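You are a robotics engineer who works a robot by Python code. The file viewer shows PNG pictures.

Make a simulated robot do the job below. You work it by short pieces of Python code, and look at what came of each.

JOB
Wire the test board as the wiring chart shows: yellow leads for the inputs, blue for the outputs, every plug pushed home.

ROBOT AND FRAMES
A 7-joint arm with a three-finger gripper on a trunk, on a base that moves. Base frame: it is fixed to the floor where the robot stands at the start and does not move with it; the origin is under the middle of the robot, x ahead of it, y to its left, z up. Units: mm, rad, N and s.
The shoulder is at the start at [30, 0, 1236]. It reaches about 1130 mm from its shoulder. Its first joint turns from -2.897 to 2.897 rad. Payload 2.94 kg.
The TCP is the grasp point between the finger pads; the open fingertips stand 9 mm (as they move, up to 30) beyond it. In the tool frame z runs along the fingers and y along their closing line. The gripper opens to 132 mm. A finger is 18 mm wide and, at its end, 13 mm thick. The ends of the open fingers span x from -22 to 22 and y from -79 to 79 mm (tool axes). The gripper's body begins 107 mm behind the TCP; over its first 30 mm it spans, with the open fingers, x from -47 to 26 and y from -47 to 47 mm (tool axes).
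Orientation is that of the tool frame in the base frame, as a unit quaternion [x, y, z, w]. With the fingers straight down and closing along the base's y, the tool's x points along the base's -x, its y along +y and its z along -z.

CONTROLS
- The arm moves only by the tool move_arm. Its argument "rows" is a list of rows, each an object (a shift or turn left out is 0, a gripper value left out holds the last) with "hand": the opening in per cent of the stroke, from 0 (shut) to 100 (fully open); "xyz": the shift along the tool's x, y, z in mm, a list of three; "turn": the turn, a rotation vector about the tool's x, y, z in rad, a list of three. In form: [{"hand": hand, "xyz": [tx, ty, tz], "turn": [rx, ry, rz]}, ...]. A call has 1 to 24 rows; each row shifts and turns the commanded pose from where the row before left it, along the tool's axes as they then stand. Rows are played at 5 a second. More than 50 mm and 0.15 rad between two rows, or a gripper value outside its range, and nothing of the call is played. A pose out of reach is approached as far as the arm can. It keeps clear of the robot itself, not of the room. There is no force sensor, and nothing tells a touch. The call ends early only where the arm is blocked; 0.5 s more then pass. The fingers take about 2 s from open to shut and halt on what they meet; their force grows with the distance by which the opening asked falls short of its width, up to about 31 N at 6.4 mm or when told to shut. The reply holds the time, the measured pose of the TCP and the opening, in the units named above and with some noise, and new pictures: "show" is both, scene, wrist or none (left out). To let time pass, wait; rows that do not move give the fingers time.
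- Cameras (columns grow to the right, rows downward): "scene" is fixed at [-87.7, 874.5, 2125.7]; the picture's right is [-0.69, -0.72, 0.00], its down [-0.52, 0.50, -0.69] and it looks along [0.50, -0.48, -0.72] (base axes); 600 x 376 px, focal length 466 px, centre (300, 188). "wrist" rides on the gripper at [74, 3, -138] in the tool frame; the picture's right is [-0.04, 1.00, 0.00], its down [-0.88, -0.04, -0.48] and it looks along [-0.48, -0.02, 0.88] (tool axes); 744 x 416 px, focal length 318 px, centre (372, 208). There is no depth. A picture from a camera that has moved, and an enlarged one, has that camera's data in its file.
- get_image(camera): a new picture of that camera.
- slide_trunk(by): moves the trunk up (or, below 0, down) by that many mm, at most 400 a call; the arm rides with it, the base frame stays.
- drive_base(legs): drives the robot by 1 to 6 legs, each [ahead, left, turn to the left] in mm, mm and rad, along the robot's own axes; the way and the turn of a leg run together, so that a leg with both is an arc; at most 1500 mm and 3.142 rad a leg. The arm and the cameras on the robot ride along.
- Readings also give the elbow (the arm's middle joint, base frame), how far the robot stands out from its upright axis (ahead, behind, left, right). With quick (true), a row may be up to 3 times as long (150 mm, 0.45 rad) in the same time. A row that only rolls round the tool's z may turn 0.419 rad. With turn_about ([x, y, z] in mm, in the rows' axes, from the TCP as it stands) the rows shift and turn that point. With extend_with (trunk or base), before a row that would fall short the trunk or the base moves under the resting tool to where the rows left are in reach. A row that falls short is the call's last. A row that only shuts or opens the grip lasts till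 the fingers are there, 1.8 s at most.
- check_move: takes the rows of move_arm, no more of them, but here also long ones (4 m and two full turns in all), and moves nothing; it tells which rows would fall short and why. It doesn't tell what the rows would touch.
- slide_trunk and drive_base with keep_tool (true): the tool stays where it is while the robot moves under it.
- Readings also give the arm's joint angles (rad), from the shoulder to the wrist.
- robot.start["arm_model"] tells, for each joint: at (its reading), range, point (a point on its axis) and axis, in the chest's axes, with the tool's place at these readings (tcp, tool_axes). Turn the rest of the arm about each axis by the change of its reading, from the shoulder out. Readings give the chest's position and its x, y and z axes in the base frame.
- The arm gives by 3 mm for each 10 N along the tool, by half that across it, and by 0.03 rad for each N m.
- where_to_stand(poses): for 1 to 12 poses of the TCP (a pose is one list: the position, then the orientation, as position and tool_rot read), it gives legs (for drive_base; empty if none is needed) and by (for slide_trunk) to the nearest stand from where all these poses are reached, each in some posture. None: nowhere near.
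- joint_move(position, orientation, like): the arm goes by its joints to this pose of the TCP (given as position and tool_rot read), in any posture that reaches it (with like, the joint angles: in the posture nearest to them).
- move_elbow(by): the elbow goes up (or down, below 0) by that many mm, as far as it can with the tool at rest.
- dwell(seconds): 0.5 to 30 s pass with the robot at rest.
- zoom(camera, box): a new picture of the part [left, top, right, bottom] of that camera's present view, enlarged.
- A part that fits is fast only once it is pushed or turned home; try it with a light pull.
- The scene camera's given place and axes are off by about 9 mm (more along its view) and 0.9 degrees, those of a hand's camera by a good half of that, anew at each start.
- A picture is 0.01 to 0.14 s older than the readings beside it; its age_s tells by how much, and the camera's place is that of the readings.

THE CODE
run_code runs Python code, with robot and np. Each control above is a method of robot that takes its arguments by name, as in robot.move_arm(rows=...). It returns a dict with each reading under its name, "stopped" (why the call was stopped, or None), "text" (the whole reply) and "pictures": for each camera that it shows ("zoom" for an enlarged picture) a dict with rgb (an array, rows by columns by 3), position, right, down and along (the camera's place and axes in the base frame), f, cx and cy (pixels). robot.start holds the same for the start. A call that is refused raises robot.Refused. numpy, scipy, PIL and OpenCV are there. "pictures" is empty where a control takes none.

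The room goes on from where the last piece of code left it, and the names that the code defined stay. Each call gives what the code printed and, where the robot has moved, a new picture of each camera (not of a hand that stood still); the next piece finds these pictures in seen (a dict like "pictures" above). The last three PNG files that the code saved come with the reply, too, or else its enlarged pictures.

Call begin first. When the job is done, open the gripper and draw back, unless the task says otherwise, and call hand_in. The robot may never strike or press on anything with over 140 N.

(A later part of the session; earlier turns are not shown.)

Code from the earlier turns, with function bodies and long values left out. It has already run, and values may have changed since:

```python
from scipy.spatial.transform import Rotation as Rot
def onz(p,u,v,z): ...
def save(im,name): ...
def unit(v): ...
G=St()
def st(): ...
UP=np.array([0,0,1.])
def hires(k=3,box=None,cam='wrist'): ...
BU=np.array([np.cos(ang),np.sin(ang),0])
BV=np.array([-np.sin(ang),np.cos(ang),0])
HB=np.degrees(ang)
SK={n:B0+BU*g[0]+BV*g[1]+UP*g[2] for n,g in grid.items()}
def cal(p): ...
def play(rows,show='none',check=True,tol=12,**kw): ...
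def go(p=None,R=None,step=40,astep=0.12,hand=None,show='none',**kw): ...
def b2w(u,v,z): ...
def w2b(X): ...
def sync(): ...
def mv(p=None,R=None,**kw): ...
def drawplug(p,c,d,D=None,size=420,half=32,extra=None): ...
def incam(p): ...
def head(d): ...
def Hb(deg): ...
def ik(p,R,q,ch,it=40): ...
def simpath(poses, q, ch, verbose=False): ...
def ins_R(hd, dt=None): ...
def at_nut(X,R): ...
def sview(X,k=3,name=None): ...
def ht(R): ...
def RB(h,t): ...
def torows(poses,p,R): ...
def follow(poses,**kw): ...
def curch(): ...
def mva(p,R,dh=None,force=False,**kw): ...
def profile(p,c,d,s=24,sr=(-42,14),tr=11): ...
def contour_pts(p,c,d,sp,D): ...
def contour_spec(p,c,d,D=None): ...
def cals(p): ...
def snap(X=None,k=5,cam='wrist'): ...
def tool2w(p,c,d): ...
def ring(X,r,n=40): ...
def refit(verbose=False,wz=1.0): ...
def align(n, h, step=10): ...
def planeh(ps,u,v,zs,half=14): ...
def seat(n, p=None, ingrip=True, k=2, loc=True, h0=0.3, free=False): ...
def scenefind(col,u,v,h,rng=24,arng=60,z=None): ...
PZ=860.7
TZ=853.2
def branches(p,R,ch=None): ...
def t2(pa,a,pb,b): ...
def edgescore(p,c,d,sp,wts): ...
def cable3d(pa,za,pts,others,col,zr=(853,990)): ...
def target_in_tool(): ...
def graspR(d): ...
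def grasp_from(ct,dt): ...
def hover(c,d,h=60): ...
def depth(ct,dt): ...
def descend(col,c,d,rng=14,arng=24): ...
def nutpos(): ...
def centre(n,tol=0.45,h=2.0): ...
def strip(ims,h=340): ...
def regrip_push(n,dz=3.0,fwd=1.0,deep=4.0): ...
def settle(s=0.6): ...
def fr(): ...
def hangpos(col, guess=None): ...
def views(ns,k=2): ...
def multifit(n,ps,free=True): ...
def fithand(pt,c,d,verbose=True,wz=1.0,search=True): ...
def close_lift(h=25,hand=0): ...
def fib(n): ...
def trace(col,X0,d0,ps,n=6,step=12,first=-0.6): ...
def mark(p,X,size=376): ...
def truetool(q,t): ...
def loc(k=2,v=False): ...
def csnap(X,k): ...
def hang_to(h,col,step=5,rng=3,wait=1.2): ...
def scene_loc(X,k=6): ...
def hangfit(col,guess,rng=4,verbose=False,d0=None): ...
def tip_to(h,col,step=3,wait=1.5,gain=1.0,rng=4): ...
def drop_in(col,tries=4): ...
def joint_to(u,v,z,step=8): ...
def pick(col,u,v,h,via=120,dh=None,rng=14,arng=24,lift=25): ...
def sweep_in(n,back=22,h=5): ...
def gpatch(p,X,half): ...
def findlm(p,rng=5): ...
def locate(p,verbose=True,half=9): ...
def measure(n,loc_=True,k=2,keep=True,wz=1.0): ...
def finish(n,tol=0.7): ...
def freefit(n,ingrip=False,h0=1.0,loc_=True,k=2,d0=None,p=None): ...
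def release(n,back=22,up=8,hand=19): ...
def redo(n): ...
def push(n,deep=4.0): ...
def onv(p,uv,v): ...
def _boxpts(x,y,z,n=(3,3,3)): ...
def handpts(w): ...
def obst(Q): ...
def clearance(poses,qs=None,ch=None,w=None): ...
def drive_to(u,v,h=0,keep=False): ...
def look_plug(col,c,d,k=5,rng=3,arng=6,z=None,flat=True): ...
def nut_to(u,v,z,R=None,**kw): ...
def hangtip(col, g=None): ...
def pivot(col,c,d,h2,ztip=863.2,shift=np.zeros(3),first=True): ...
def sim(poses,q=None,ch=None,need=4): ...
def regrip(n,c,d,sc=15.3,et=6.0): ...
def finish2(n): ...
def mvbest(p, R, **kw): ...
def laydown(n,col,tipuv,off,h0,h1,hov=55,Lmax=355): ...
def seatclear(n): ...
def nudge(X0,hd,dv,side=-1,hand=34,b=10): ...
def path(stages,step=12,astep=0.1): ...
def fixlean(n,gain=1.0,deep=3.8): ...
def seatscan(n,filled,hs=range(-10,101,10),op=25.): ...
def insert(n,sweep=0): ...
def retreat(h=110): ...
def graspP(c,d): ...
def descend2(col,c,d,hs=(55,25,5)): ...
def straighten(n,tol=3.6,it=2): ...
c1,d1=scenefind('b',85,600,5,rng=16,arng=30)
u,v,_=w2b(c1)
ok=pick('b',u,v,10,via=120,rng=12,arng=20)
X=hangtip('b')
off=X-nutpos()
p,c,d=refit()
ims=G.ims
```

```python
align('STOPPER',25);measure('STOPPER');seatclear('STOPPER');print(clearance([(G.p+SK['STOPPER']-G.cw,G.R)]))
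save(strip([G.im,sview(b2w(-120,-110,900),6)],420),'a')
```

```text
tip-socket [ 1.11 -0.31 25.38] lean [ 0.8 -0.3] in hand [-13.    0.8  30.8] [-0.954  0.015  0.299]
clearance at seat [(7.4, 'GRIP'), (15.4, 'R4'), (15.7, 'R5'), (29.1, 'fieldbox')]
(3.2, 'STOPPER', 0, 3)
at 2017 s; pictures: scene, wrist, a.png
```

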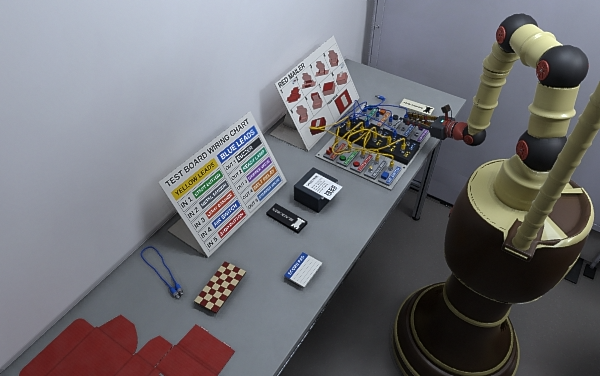

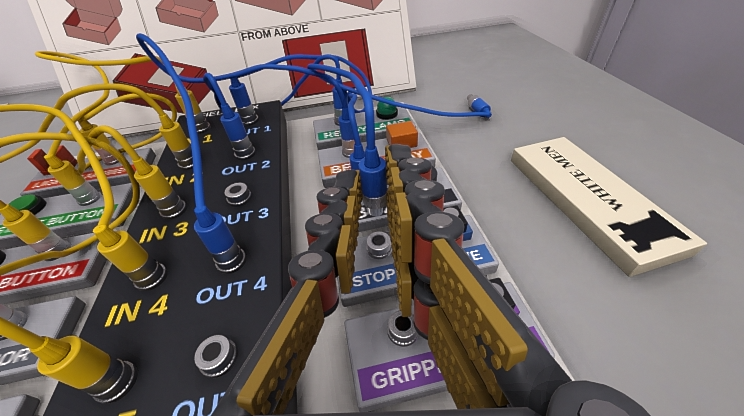

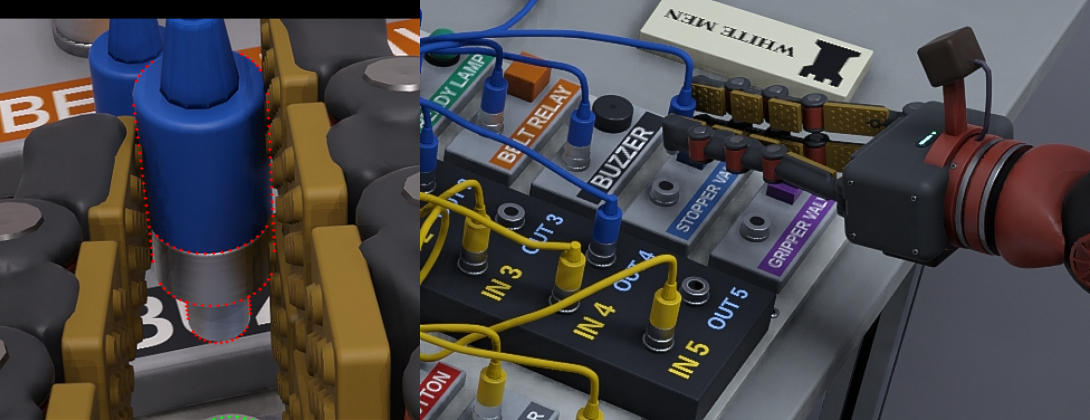

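```python
ok=insert('STOPPER');print(ok)
save(strip(G.ims,330),'a')
```

```text
tip-socket [-0.06 -0.67 11.88] lean [ 0.4 -0. ] in hand [-13.    0.8  30.8] [-0.953  0.013  0.303]
tip-socket [0.79 1.28 1.13] lean [ 0.5 -0.1] in hand [-13.    0.8  30.9] [-0.952  0.013  0.306]
tip-socket [-0.47  0.78  1.74] lean [-0.2  0.1] in hand [-13.    0.8  30.9] [-0.952  0.013  0.306]
tip-socket [-0.32 -0.71  1.9 ] lean [-0.2  0.1] in hand [-13.    0.8  30.9] [-0.952  0.013  0.306]
tip-socket [ 0.08 -0.22  1.32] lean [-0.  -0.3] in hand [-13.    0.8  30.9] [-0.952  0.013  0.306]
centred True
lag [-2.469  1.199  1.719]
tip-socket [-0.26 -0.05 -3.1 ] lean [-0.1 -0.9] in hand [-12.9   1.   30.9] [-0.952  0.024  0.305]
pushed, lag [-1.869  0.399  3.319] 14.9
STOPPER fit 20 gap -0.37 top leans fwd/right [-0.8 -0.7]
pull, lag [-1.369  0.599 -2.181]
STOPPER fit 20 gap -0.25 top leans fwd/right [-0.7 -0.8]
home True
STOPPER fit 67 gap -0.19 top leans fwd/right [-0.7 -0.1]
RESULT STOPPER [-0.19  0.71]
True
at 2035 s; pictures: scene, wrist, a.png
```

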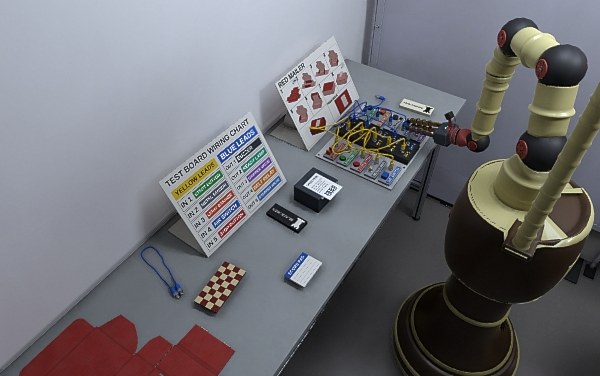

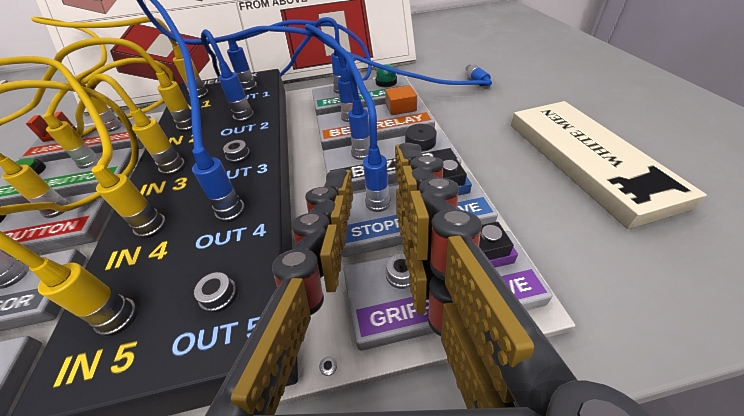

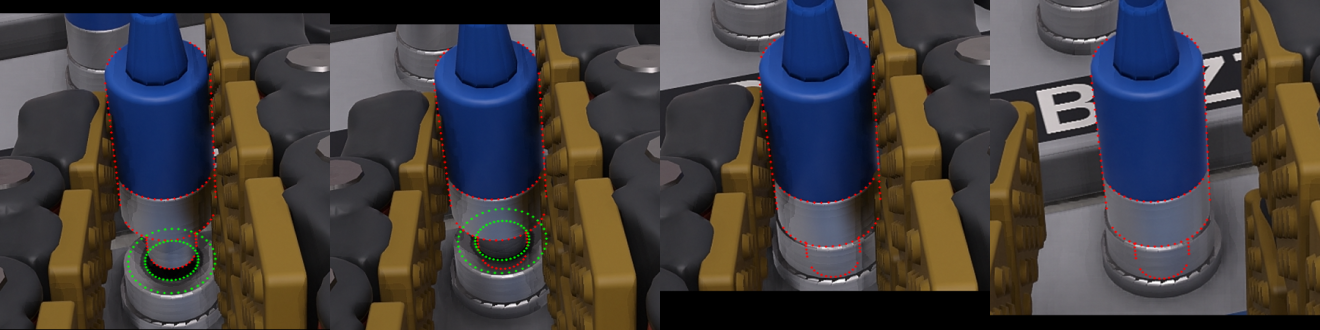

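```python
retreat(120);settle(1)
c,d=scenefind('b',150,-285,5,rng=30,arng=50);i1=G.im;i2=sview(b2w(80,-170,890),6)
mva(b2w(60,-280,1100),RB(-110,-15),step=25);drive_to(-540,-100,keep=True)
h=head(d)-HB;play([{'hand':40}]);mva(c+UP*130-d*25,RB(h,10),step=25);settle();st()
c,d,_,_=look_plug('b',c,d,rng=10,arng=16)
save(strip([i1,i2,snap(c,2.5)['rgb']],380),'a')
```

```text
scene 1.0 [ 140.292 -283.414  861.7  ] head 3
base [-541.335  -97.207   -0.295] tcp [  58.881 -276.895 1101.4  ]
t 2059.2 p [ 912.  -577.1  993.3] z [ 0.168  0.049 -0.985] x [-0.948 -0.266 -0.175] open 52.4 q [ 0.312  0.44   0.489  1.489  0.122  0.559 -0.464] elb [553.4, -562.3, 1542.5] base [229.8, -540.0, 0.218] trunk [-304.0, 236.0]
score 1.20 nut [ 138.9 -280.2  859.1] head 5.8 pitch -0.1
at 2059 s; pictures: scene, wrist, a.png
```

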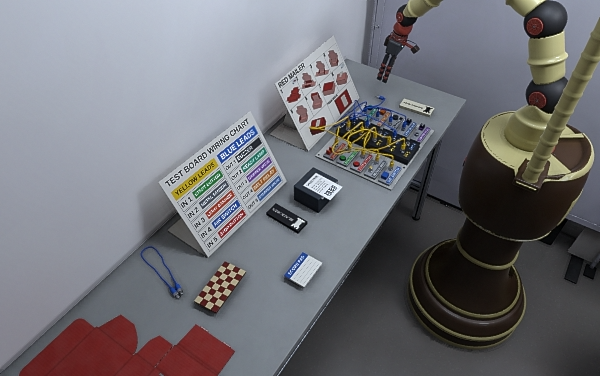

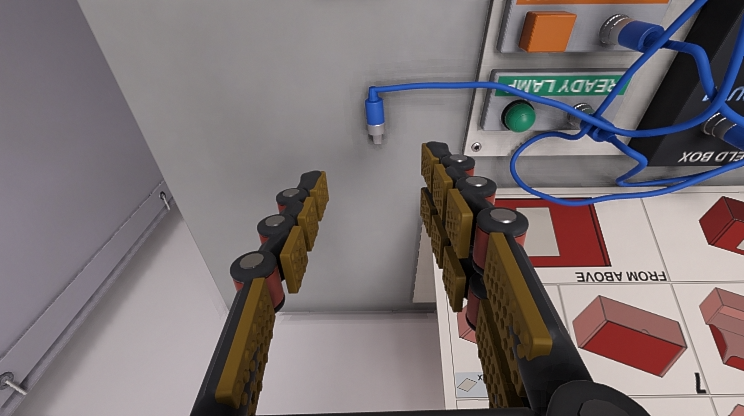

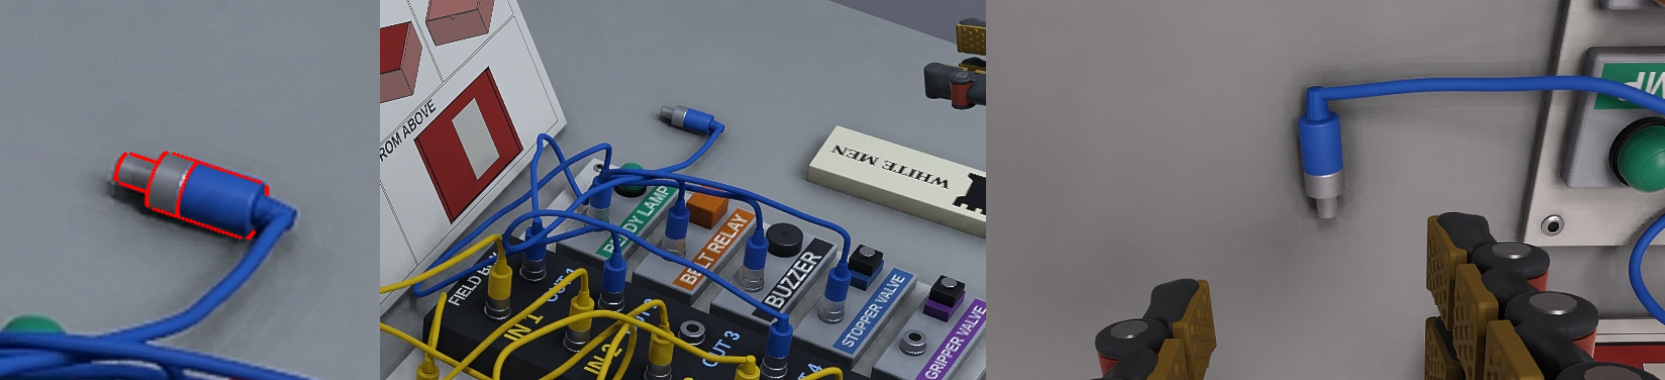

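```python
def swing(col,c,d,ang=-52):
    h=head(d)-HB;left=np.cross(UP,d);X0=c-d*10+left*12;X0[2]=858.0
    R=RB(h,10);w=G.r['opening'];th=np.array([13,0.7+w/2,28.])
    mva(X0-R@th+UP*30,R);settle()
    c,d,ct,dt=look_plug(col,c,d,rng=6,arng=10)
    e=G.R@((ct-dt*10)+np.array([0,11,0])-th);e[2]=(G.R@(ct-th))[2]-3.0;print('to go',e)
    sync();go(G.cp+e+UP*10,step=8);go(G.cp-UP*10,step=3);settle();c,d,ct,dt=look_plug(col,c,d,rng=4,arng=8);print(ct,dt);ims=[snap(c,2.5)['rgb']]
    J=G.p+G.R@(ct-dt*38);T0=G.cp+G.cR@th;R0=G.cR.copy();P=[]
    for a in np.linspace(0,ang,16)[1:]:
        Rz=Rot.from_euler('z',a,degrees=True).as_matrix();Rr=Rz@R0;T=J+Rz@(T0-J);P.append((T-Rr@th,Rr))
    assert sim(P);follow(P);settle(1);ims.append(snap(c,2.5)['rgb']);go(G.cp+UP*50,step=8);settle(1.5)
    G.ims=ims+[snap(c,2.5)['rgb']];return look_plug(col,J+Rz@(c-J),Rz@d,rng=16,arng=24)[:2]
c,d=swing('b',c,d)
save(strip(G.ims,300),'a')
```

```text
score 1.13 nut [ 139.9 -279.3  859.6] head 5.8 pitch -0.5
to go [ -2.274  -0.797 -31.467]
score 1.11 nut [ 139.6 -279.6  860. ] head 5.7 pitch -0.4
[ 2.056 17.053 26.4  ] [-0.984 -0.003  0.179]
score 1.00 nut [ 125.8 -304.   858.8] head -41.5 pitch -0.0
at 2072 s; pictures: scene, wrist, a.png
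```

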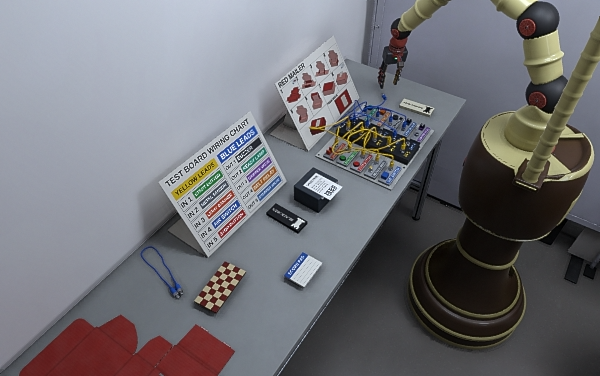

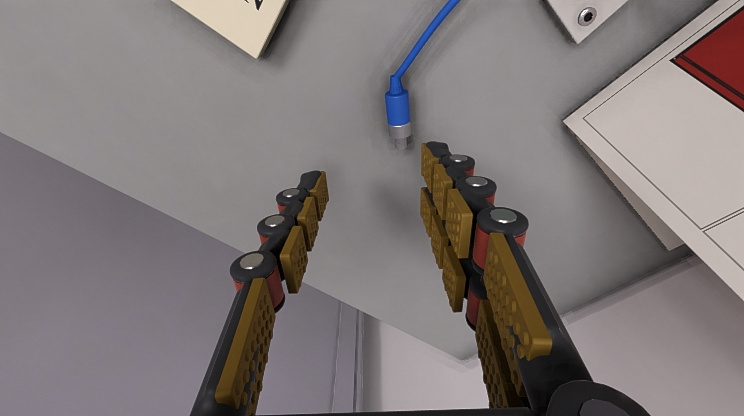

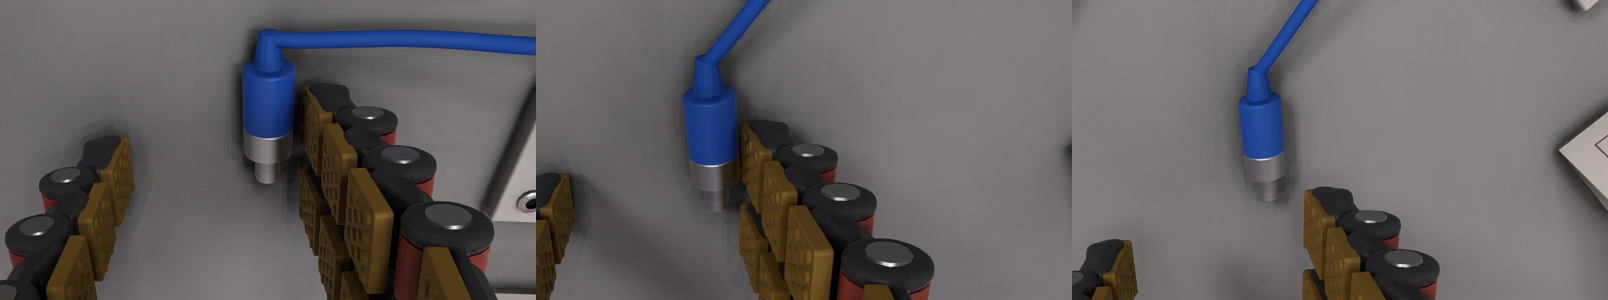

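```python
u,v,_=w2b(c)
ok=pick('b',u,v,head(d)-HB,via=0,rng=12,arng=20);print(ok);ims=G.ims
if ok:
    nut_to(90,-390,960,RB(-70,20),step=8);nut_to(-40,-480,1010,RB(-90,10),step=8);settle(1);ims=[ims[-1],sview(b2w(20,-230,900),4)]
save(strip(ims,400),'a')
```

```text
score 1.20 nut [ 127.2 -305.3  858.6] head -41.4 pitch -0.3
score 1.20 nut [ 126.  -304.2  860.5] head -41.5 pitch -0.1
score 1.20 nut [ 126.2 -304.5  860.1] head -41.4 pitch -0.2
last step [ 0.158  1.418 -4.441]
meas-cmd [-0.658 -0.118  1.641] rot [0. 0. 0.]
score 1.19 nut [ 125.4 -304.3  859.3] head -41.4 pitch -0.1
depth past axis: outer finger 9.6 thumb 5.1 third 0.7; nut ahead of centre 15.4 side 0.46
inliers [(57, 113)]
in hand [-14.423   0.532  32.046] [-0.941 -0.001  0.338] moved [ 0.011 -0.678 -0.071]
opening 14.8 depth past axis: outer finger 9.5 thumb 5.1 third 0.7; nut ahead of centre 15.3
True
sim miss 0.4 margin 0.33 jump 1.42 min|q6| 0.01 clear (80.6, 'R1', 0, 27) end [ 0.31  0.48  0.45  1.57  2.53 -0.49 -1.72]
Traceback (most recent call last):
  File "code185", line 4, in <module>
    nut_to(90,-390,960,RB(-70,20),step=8);nut_to(-40,-480,1010,RB(-90,10),step=8);settle(1);ims=[ims[-1],sview(b2w(20,-230,900),4)]
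    ~~~~~~^^^^^^^^^^^^^^^^^^^^^^^^^^^^^^^
  File "code91", line 3, in nut_to
    R=G.R if R is None else R;return mva(at_nut(b2w(u,v,z),R),R,ref=G.ct,**kw)
                                     ~~~^^^^^^^^^^^^^^^^^^^^^^^^^^^^^^^^^^^^^^
RuntimeError: my model refuses this way
at 2085 s; pictures: scene, wrist, 5148_zoom.png, 5153_zoom.png, 5163_zoom.png
```

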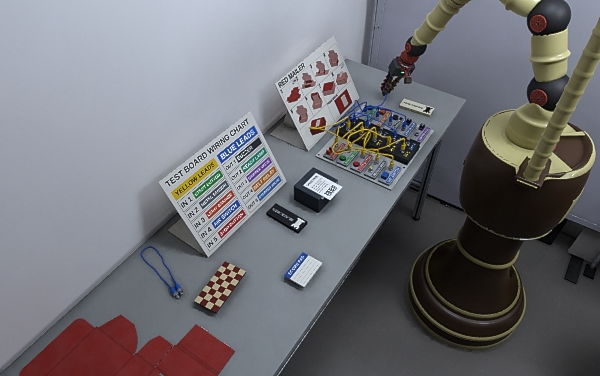

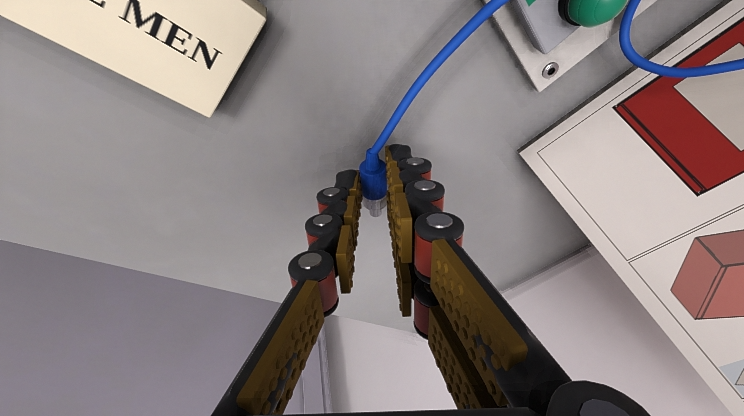

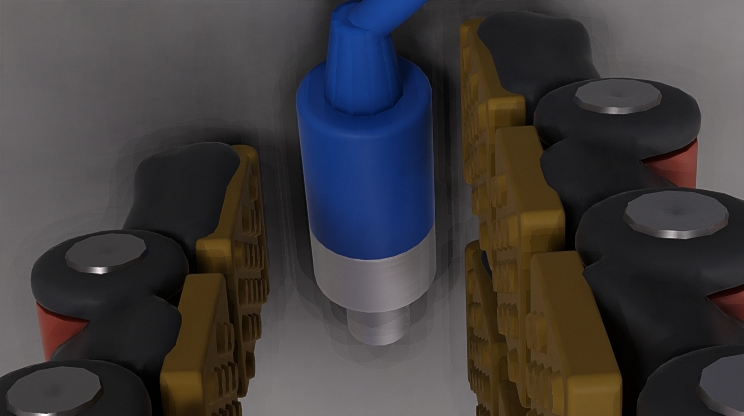

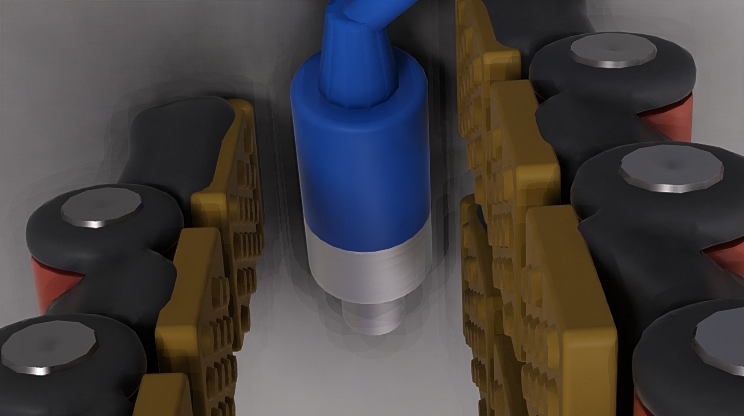

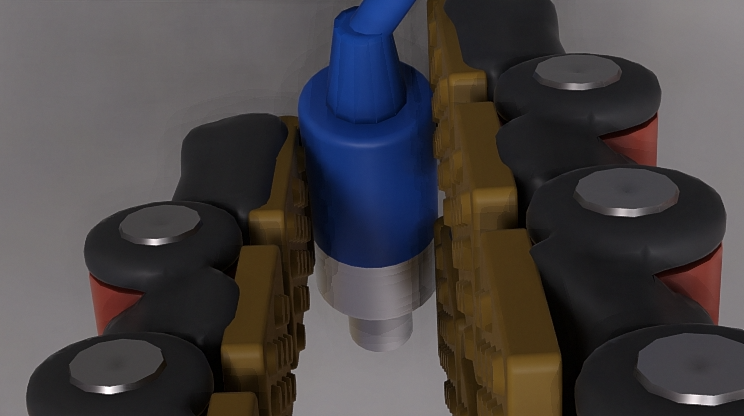

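```python
st();sync();G.loud=True
for R1 in [RB(-45,5),RB(-60,0),RB(-70,0),RB(-70,-10)]:
    P=path([((90,-390,980),R1),((-40,-480,1010),RB(-90,0))],step=8);print(ht(R1),sim(P))
```

```text
t 2084.8 p [ 900.5 -588.8  908.7] z [ 0.38  -0.015 -0.925] x [-0.797  0.501 -0.336] open 14.8 q [0.314 0.412 0.731 1.52  0.241 0.087 0.195] elb [567.9, -562.7, 1507.5] base [229.8, -540.0, 0.218] trunk [-313.0, 227.0]
sim miss 0.0 margin 0.86 jump 0.22 min|q6| 0.05 clear (80.6, 'R1', 0, 27) end [0.66 0.39 0.44 1.54 0.   0.77 0.9 ]
(np.float64(-45.0), np.float64(4.999999999999999)) True
sim miss 0.0 margin 0.83 jump 0.21 min|q6| 0.05 clear (80.5, 'R1', 0, 27) end [0.66 0.39 0.44 1.54 0.   0.77 0.9 ]
(np.float64(-60.0), np.float64(0.0)) True
sim miss 0.0 margin 0.83 jump 0.21 min|q6| 0.05 clear (80.5, 'R1', 0, 27) end [0.66 0.39 0.44 1.54 0.   0.77 0.9 ]
(np.float64(-69.99999999999999), np.float64(0.0)) True
sim miss 0.0 margin 0.78 jump 0.20 min|q6| 0.05 clear (80.5, 'R1', 0, 27) end [0.66 0.39 0.44 1.54 0.   0.77 0.9 ]
(np.float64(-69.99999999999999), np.float64(-10.0)) True
at 2085 s; pictures: none, as the robot has not moved
```

```python
G.loud=False
nut_to(90,-390,980,RB(-55,0),step=8);st();nut_to(-40,-480,1010,RB(-90,0),step=8);settle(1);st()
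save(strip([sview(b2w(20,-230,900),4)],450),'a')
```

```text
t 2089.9 p [ 900.1 -675.4 1012.5] z [ 0.002 -0.007 -1.   ] x [-0.738  0.675 -0.006] open 14.8 q [ 0.435  0.534  0.415  1.377 -0.009  0.808  0.529] elb [571.7, -603.2, 1539.1] base [229.8, -540.0, 0.218] trunk [-313.0, 227.0]
t 2096.8 p [ 800.4 -789.6 1043.9] z [ 0.002  0.006 -1.   ] x [-0.226  0.974  0.005] open 14.8 q [0.665 0.368 0.456 1.539 0.01  0.775 0.89 ] elb [510.9, -652.8, 1577.6] base [229.8, -540.0, 0.218] trunk [-313.0, 227.0]
at 2097 s; pictures: scene, wrist, a.png
```

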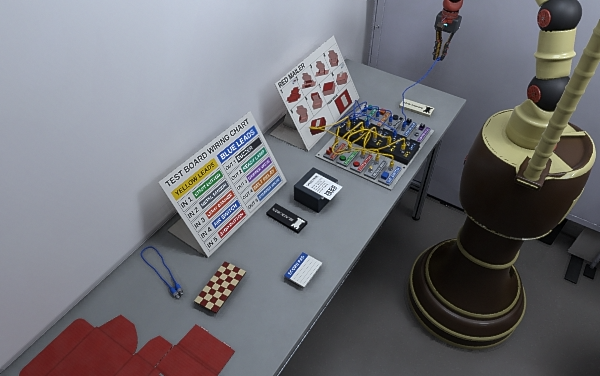

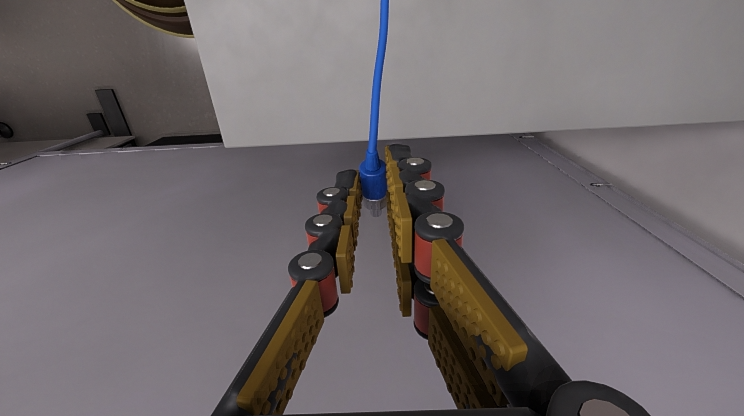

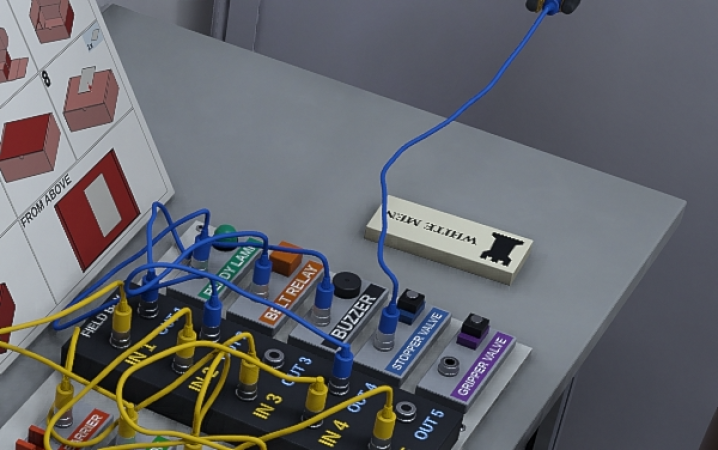

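```python
nut_to(-70,-380,1130,RB(-92,-10),step=12);nut_to(-110,-180,1150,RB(-100,-45),step=12);nut_to(-120,-24,1050,ins_R(75),step=12);settle(1);st()
ims=[sview(b2w(-40,-60,950),5)]
nut_to(-120,-24,965,step=10);settle(1);measure('OUT5');seatclear('OUT5')
save(strip(ims+[sview(b2w(-40,-60,950),5),G.im],330),'a')
```

```text
t 2110.9 p [ 621.9 -402.4 1073.5] z [ 0.034  0.941 -0.336] x [0.009 0.336 0.942] open 15.1 q [0.552 0.192 0.771 1.988 1.218 1.292 0.185] elb [496.1, -617.7, 1563.4] base [229.8, -540.0, 0.218] trunk [-313.0, 227.0]
tip-socket [-0.13  4.   56.19] lean [-1.1 -0.3] in hand [-14.3   0.1  32. ] [-0.942 -0.02   0.335]
clearance at seat [(3.8, 'fieldbox'), (18.3, 'R5'), (32.4, 'OUT4'), (35.2, 'IN5')]
at 2115 s; pictures: scene, wrist, a.png
```

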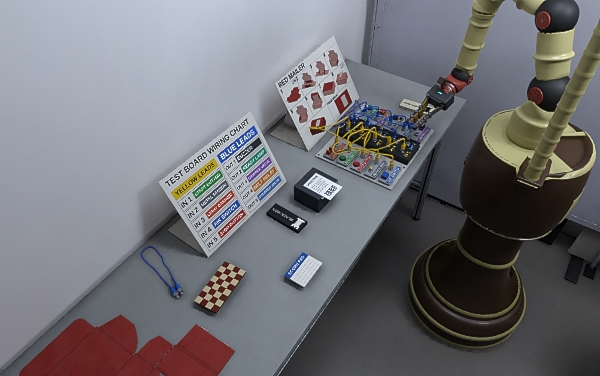

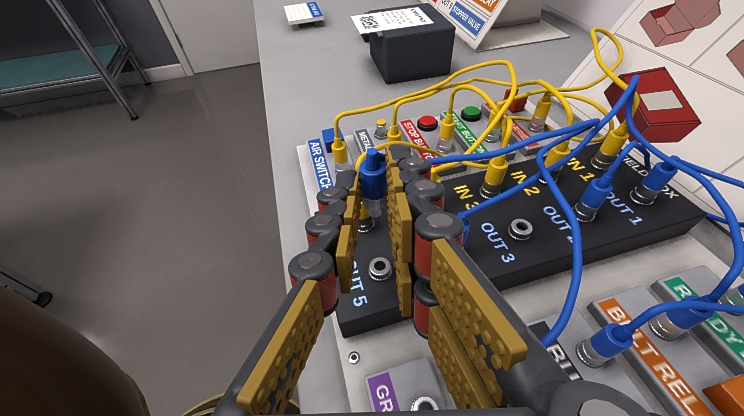

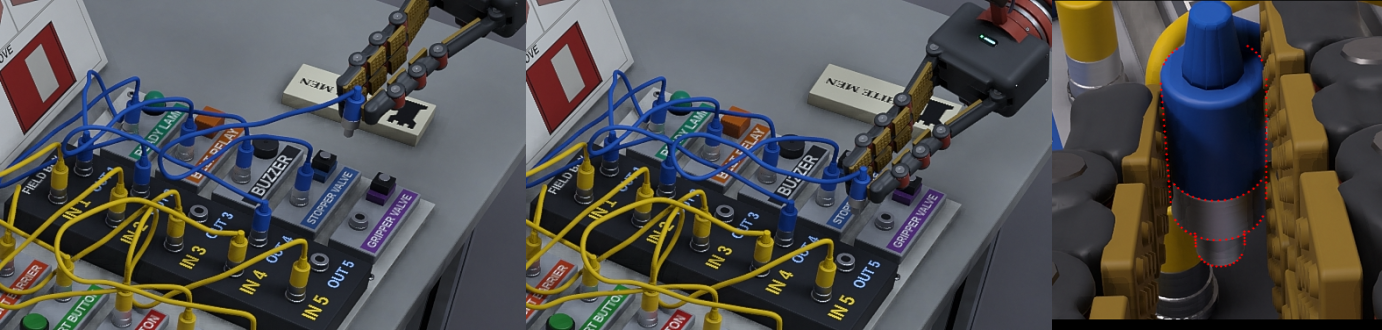

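```python
align('OUT5',25);measure('OUT5');ok=insert('OUT5');print(ok)
save(strip(G.ims,330),'a')
```

```text
tip-socket [-1.45  0.28 25.29] lean [0.4 0.1] in hand [-14.3   0.2  32. ] [-0.942 -0.016  0.336]
tip-socket [ 0.45 -0.77  9.44] lean [0.2 0. ] in hand [-14.4   0.1  32. ] [-0.942 -0.019  0.334]
tip-socket [0.01 0.09 2.54] lean [-0.3 -0.1] in hand [-14.3   0.2  32. ] [-0.942 -0.018  0.335]
centred True
lag [-1.31  -0.606  1.441]
tip-socket [-0.16 -0.39 -3.38] lean [-0.6 -0.4] in hand [-14.4   0.1  31.8] [-0.947 -0.022  0.321]
pushed, lag [-0.41  -0.706  3.341] 15.1
OUT5 fit 19 gap -0.33 top leans fwd/right [-0.3  0.4]
pull, lag [-1.01   1.394 -1.759]
OUT5 fit 19 gap 0.13 top leans fwd/right [-0.8  0.3]
home True
OUT5 fit 67 gap 0.16 top leans fwd/right [-0.1  0.2]
RESULT OUT5 [0.16 0.22]
True
at 2132 s; pictures: scene, wrist, a.png
```

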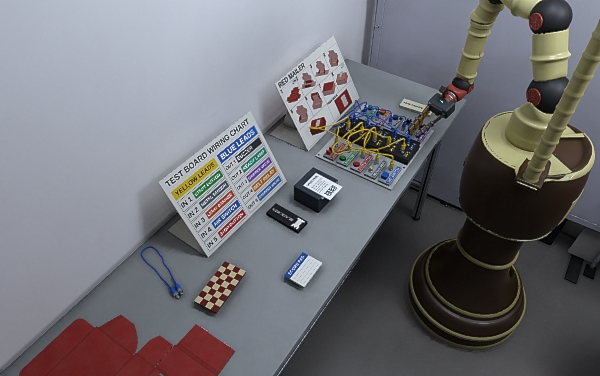

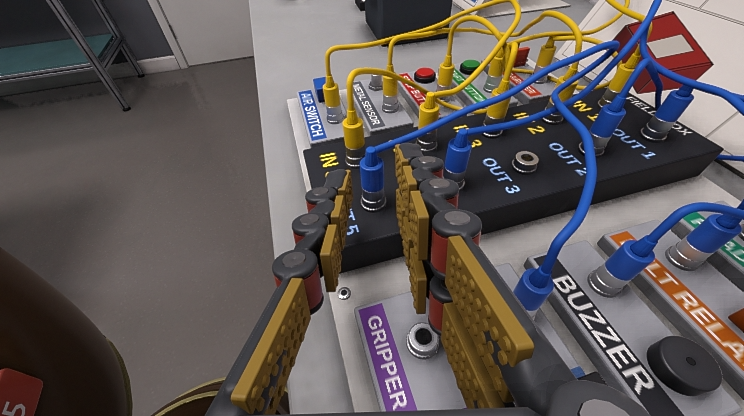

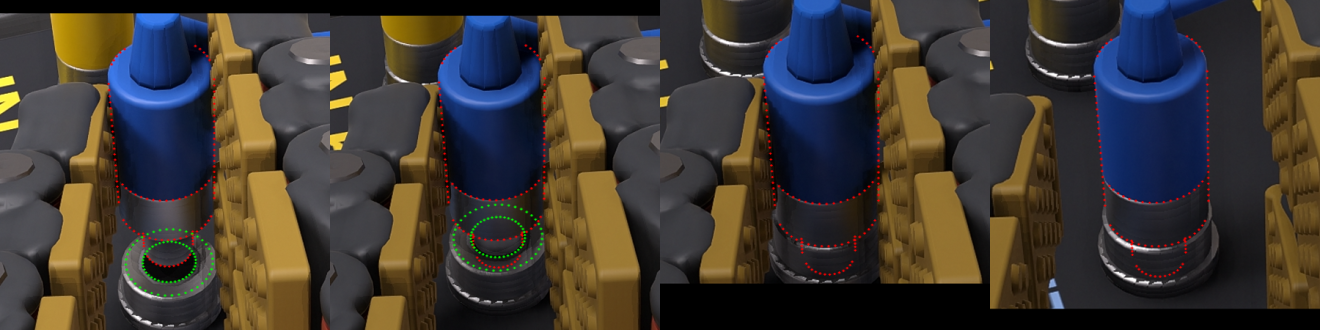

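```python
sync();go(G.cp-G.R[:,2]*30+UP*25,step=10);mva(G.p+UP*150,G.R);mva(b2w(0,-100,1250),RB(-30,0),step=25);settle()
drive_to(-515,680);st()
G.loud=True;mva(b2w(120,900,1200),RB(60,0),step=25);mva(b2w(215,915,1010),RB(168,0),step=20);G.loud=False;play([{'hand':60}]);settle();st()
p=hires(2);save(p['rgb'],'a');save(strip([sview(b2w(220,920,PZ),5)],450),'b')
```

```text
base [-517.038  664.606    0.335] tcp [  19.648  668.12  1249.7  ]
t 2145.4 p [ 607.5  330.4 1249.7] z [ 0.002 -0.    -1.   ] x [-0.958  0.287 -0.002] open 24.7 q [ 0.005 -0.014  0.365  1.667  0.002  1.119  0.515] elb [222.4, 242.0, 1661.1] base [84.9, 208.2, 0.229] trunk [-306.0, 234.0]
sim miss 0.0 margin 0.79 jump 0.08 min|q6| 1.12 clear (199.4, 'chart', 16, 8) end [-0.36  0.36  0.33  1.29  0.    1.16 -0.68]
sim miss 0.0 margin 0.40 jump 0.10 min|q6| 0.98 clear (71.7, 'chart', 19, 192) end [-0.33  0.8   0.25  1.11  0.    0.98 -2.6 ]
t 2157.2 p [ 742.8  614.  1007. ] z [-0.002  0.002 -1.   ] x [ 1.     0.014 -0.002] open 79.1 q [-0.332  0.745  0.346  1.059  0.003  0.986 -2.597] elb [424.4, 411.8, 1472.1] base [85.0, 207.9, 0.229] trunk [-306.0, 234.0]
at 2157 s; pictures: scene, wrist, a.png, b.png
```

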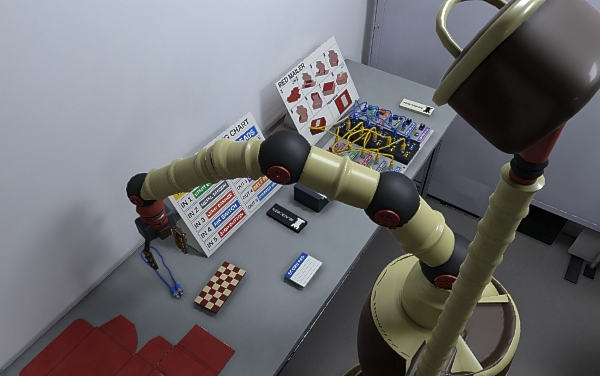

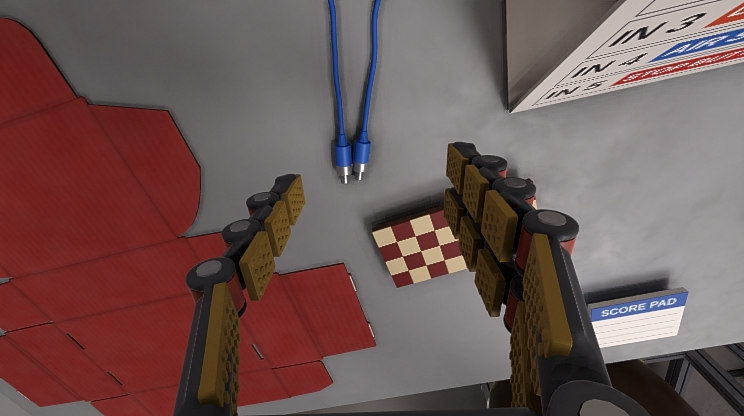

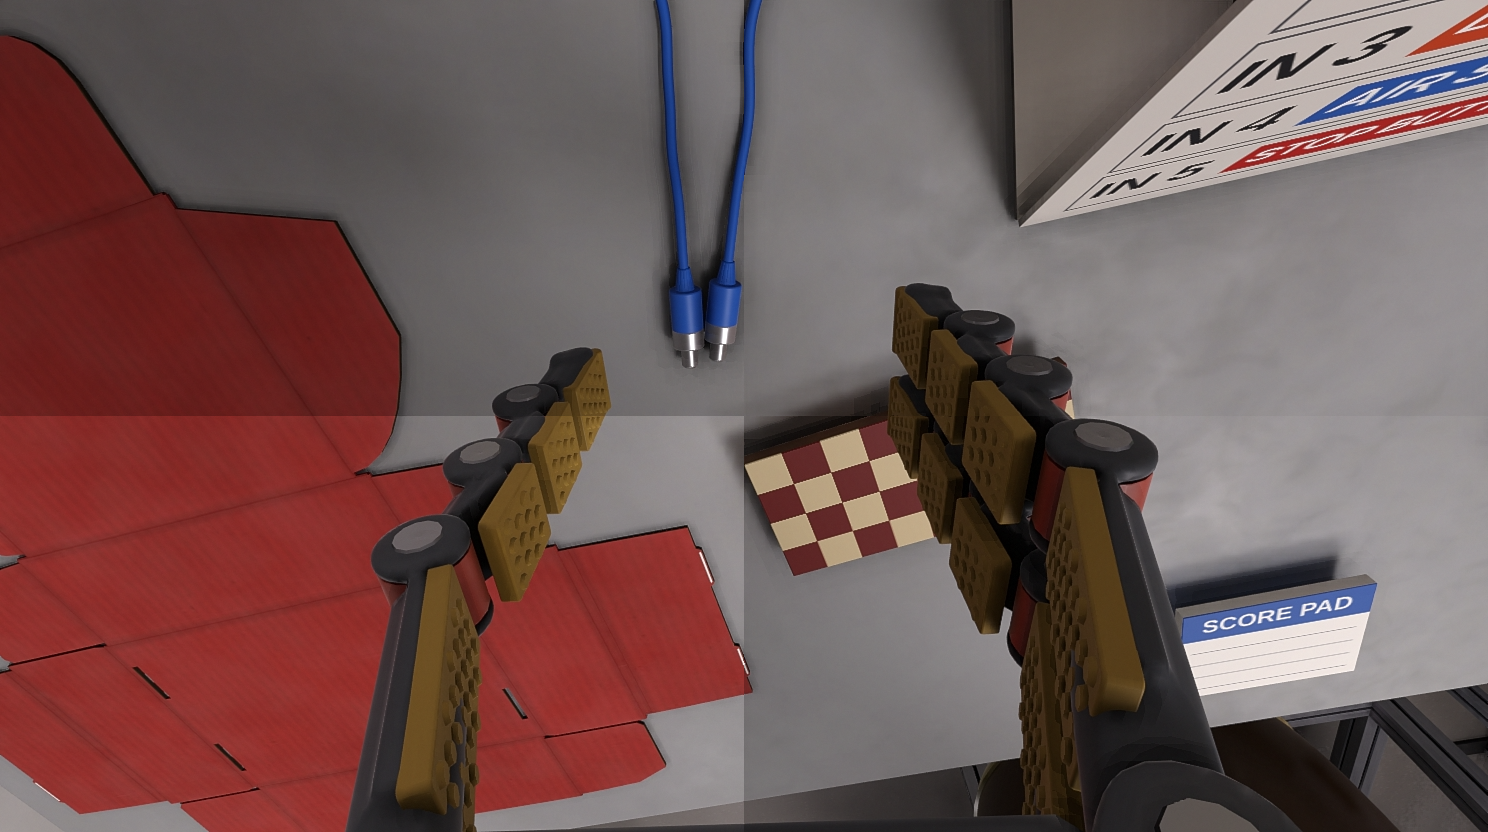

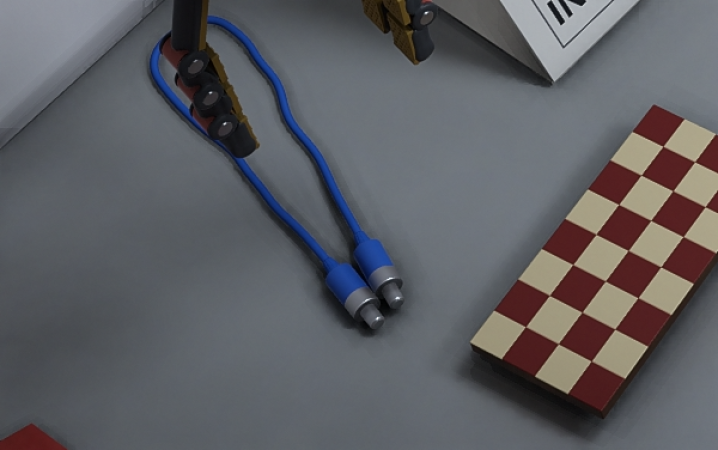

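```python
pc=cal(p)
for px in [(688,345),(718,340),(683,268),(672,150),(747,150),(668,90)]: print(px,np.round(w2b(onz(pc,*px,TZ+5)),1))
Xc=onz(pc,672,150,TZ+3);hc=head(unit(onz(pc,678,210,TZ+3)-onz(pc,668,90,TZ+3)))-HB;print(hc);hc=hc%360;R=RB(hc,0)
play([{'hand':12}])
mva(Xc-R@np.array([0,0.7,29.])+UP*30,R,step=10);settle();st()
a=snap(Xc,3);save(a['rgb'],'a')
```

```text
(688, 345) [181.4 954.2 858.2]
(718, 340) [180.1 939.3 858.2]
(683, 268) [218.2 944.9 858.2]
(672, 150) [267.3 934.  858.2]
(747, 150) [259.  903.5 858.2]
(668, 90) [289.1 928.5 858.2]
166.8992887464869
t 2162.4 p [790.1 645.5 915.9] z [-0.004 -0.004 -1.   ] x [ 1.    -0.004 -0.004] open 15.9 q [-0.335  1.051  0.265  0.801  0.002  1.021 -2.576] elb [466.6, 438.7, 1368.3] base [85.0, 207.9, 0.229] trunk [-306.0, 234.0]
at 2162 s; pictures: scene, wrist, a.png
```

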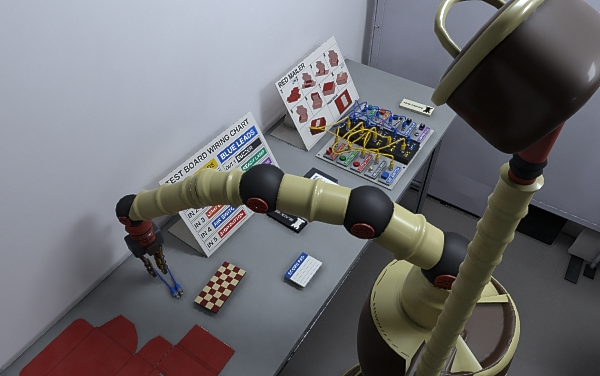

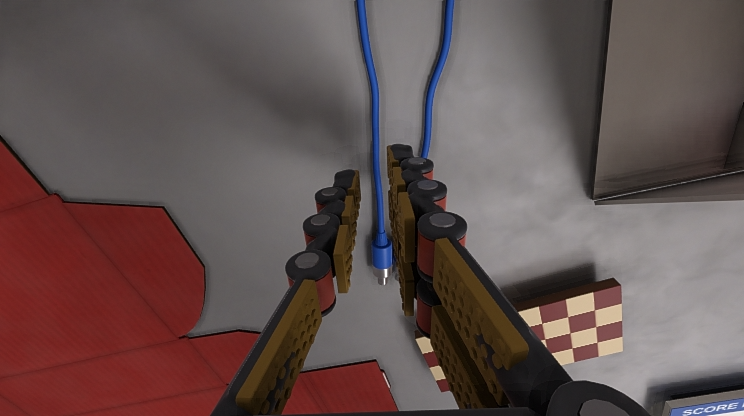

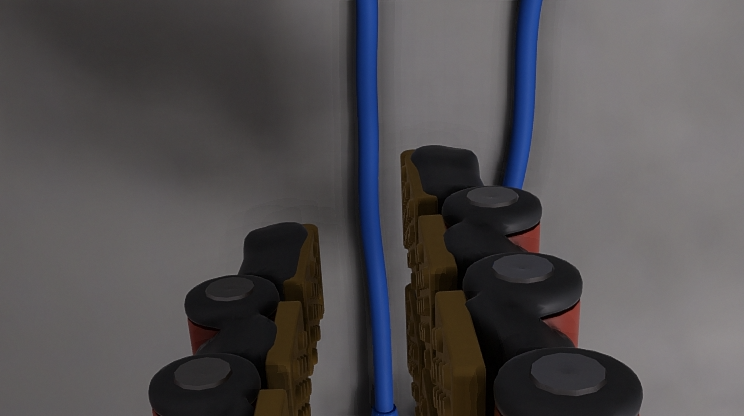

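```python
c,d,ct,dt=look_plug('b',b2w(181.4,954.2,PZ),Hb(167),rng=6,arng=10)
sync();dz=G.cp[2]-29-(c[2]-PZ+1.5+TZ)-0.5;print(dz);go(G.cp-UP*20,step=8);go(G.cp-UP*(dz-20),step=3);settle();print(G.p-G.cp,G.p[2]-29-TZ)
play([{'hand':5}]);settle(0.5);ims=[snap(Xc,3)['rgb']];print(G.r['opening'])
mv(G.cp+BV*40+BU*10,RB(153,0),step=3,astep=0.02);settle(0.5);ims.append(snap(Xc+BV*30,2)['rgb'])
play([{'hand':12}]);settle(0.5);go(G.cp+UP*70,step=8);settle(1.5)
save(strip(ims,330),'a')
```

```text
score 1.15 nut [182.2 954.  860.8] head 166.0 pitch -0.7
31.55662859761844
[ 1.5    1.4   -2.243] -0.10000000000002274
7.4
at 2176 s; pictures: scene, wrist, a.png
```

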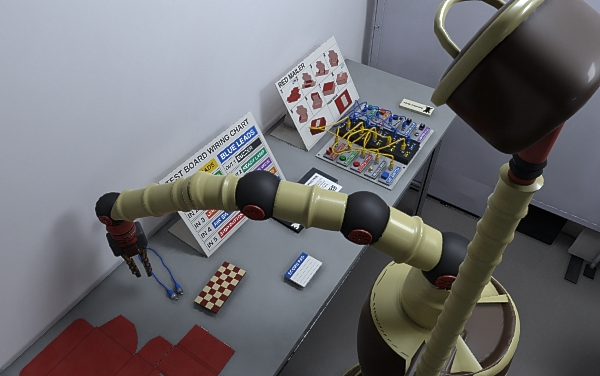

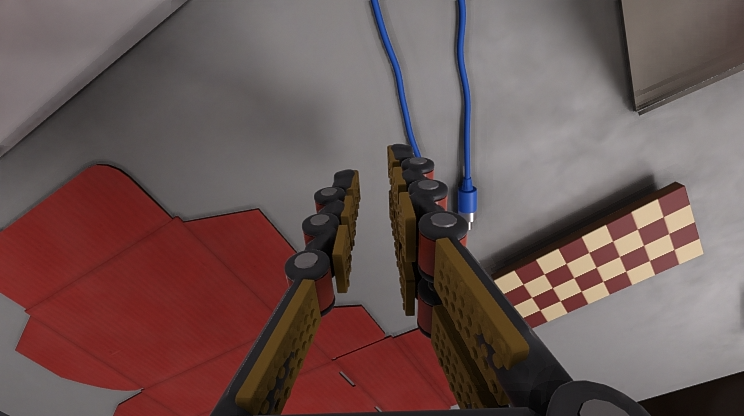

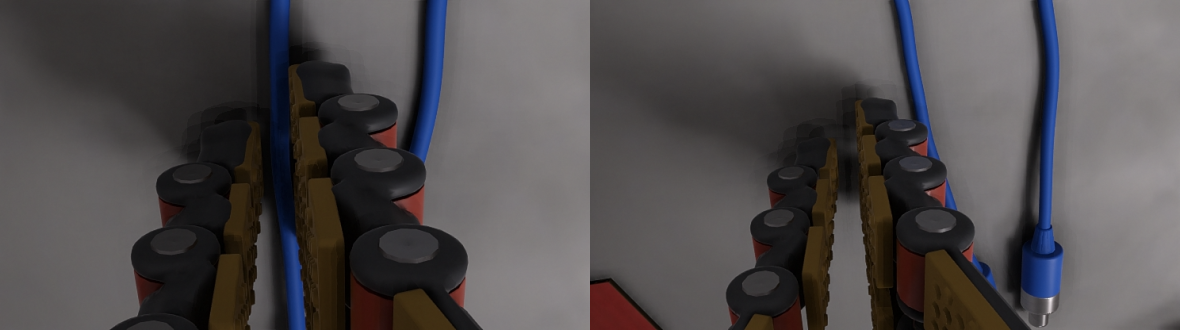

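```python
print(ct,dt)
play([{'hand':60}]);mva(G.p-BV*15-BU*20,RB(165,0));settle();st()
p=hires(2);save(p['rgb'],'a')
```

```text
[-88.679   2.596  55.863] [-1.    -0.017  0.015]
t 2179.1 p [773.8 665.8 955.8] z [ 0.004 -0.002 -1.   ] x [ 0.999 -0.032  0.004] open 78.8 q [-0.368  0.981  0.262  0.845 -0.005  1.045 -2.508] elb [451.8, 448.0, 1400.4] base [85.0, 207.9, 0.229] trunk [-306.0, 234.0]
at 2179 s; pictures: scene, wrist, a.png
```

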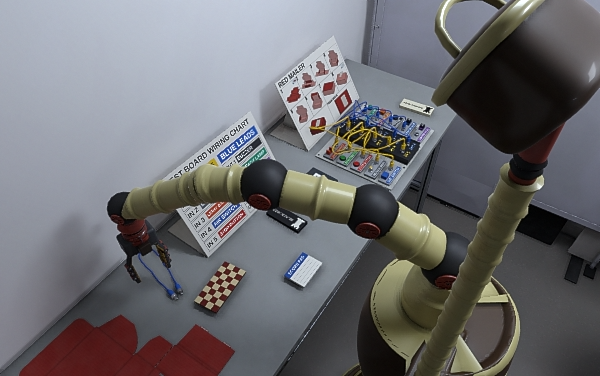

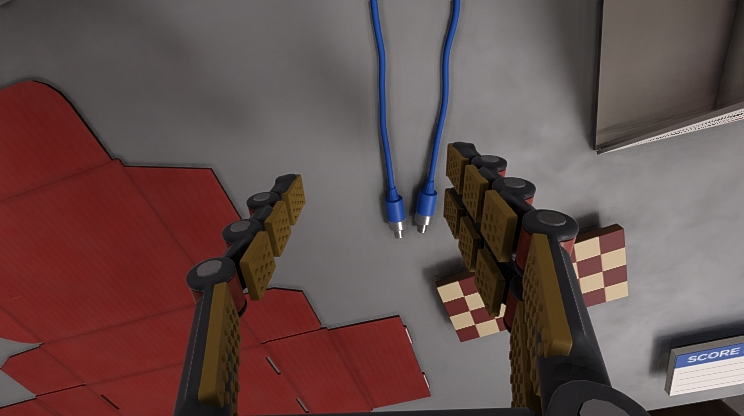

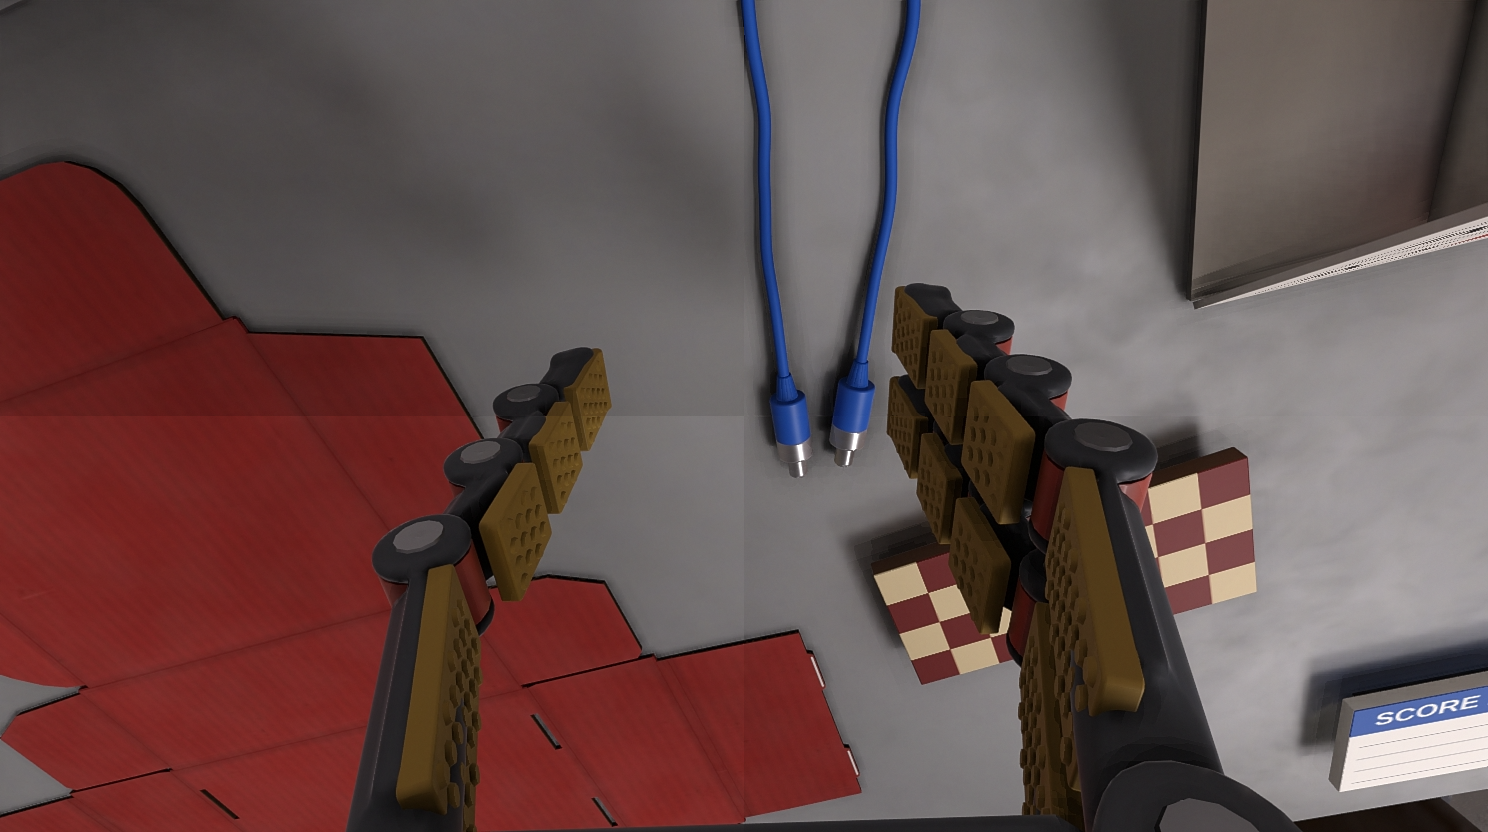

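```python
pc=cal(p);X=onz(pc,794,455,PZ);X2=onz(pc,785,385,PZ)
c,d,ct,dt=look_plug('b',X,unit(X-X2),rng=5,arng=10)
Xc=c-d*(38+24);Xc[2]=c[2]-4;hc=(head(d)-HB)%360;R=RB(hc,0);print(hc,w2b(Xc),w2b(onz(pc,774,315,TZ+5)))
play([{'hand':12}]);mva(Xc-R@np.array([0,0.7,29.])+UP*22,R,step=10);settle()
c,d,ct,dt=look_plug('b',c,d,rng=4,arng=8);print(ct,dt);dz=ct[2]+7.5-29+0.8;lat=(ct-dt*62)[1]-0.7;print(dz,lat)
sync();go(G.cp+G.R[:,1]*lat-UP*(dz-10),step=8);go(G.cp-UP*10,step=3);settle();print(G.p-G.cp)
play([{'hand':5}]);settle(0.5);ims=[snap(Xc,3)['rgb']]
mv(G.cp+BV*15+BU*3,RB(hc-5,0),step=3,astep=0.02);settle(0.5);ims.append(snap(Xc+BV*15,3)['rgb'])
save(strip(ims,330),'a')
```

```text
score 1.20 nut [184.2 960.4 859.2] head -188.6 pitch -1.1
171.3576406264462 [245.528 951.115 855.206] [246.706 951.306 858.2  ]
score 1.20 nut [182.9 959.9 858.9] head -188.5 pitch -0.6
[-64.982   2.471  46.514] [-1.     0.007  0.01 ]
25.814005344293225 1.3357097783430711
[-0.691  1.733 -0.589]
at 2189 s; pictures: scene, wrist, a.png
```

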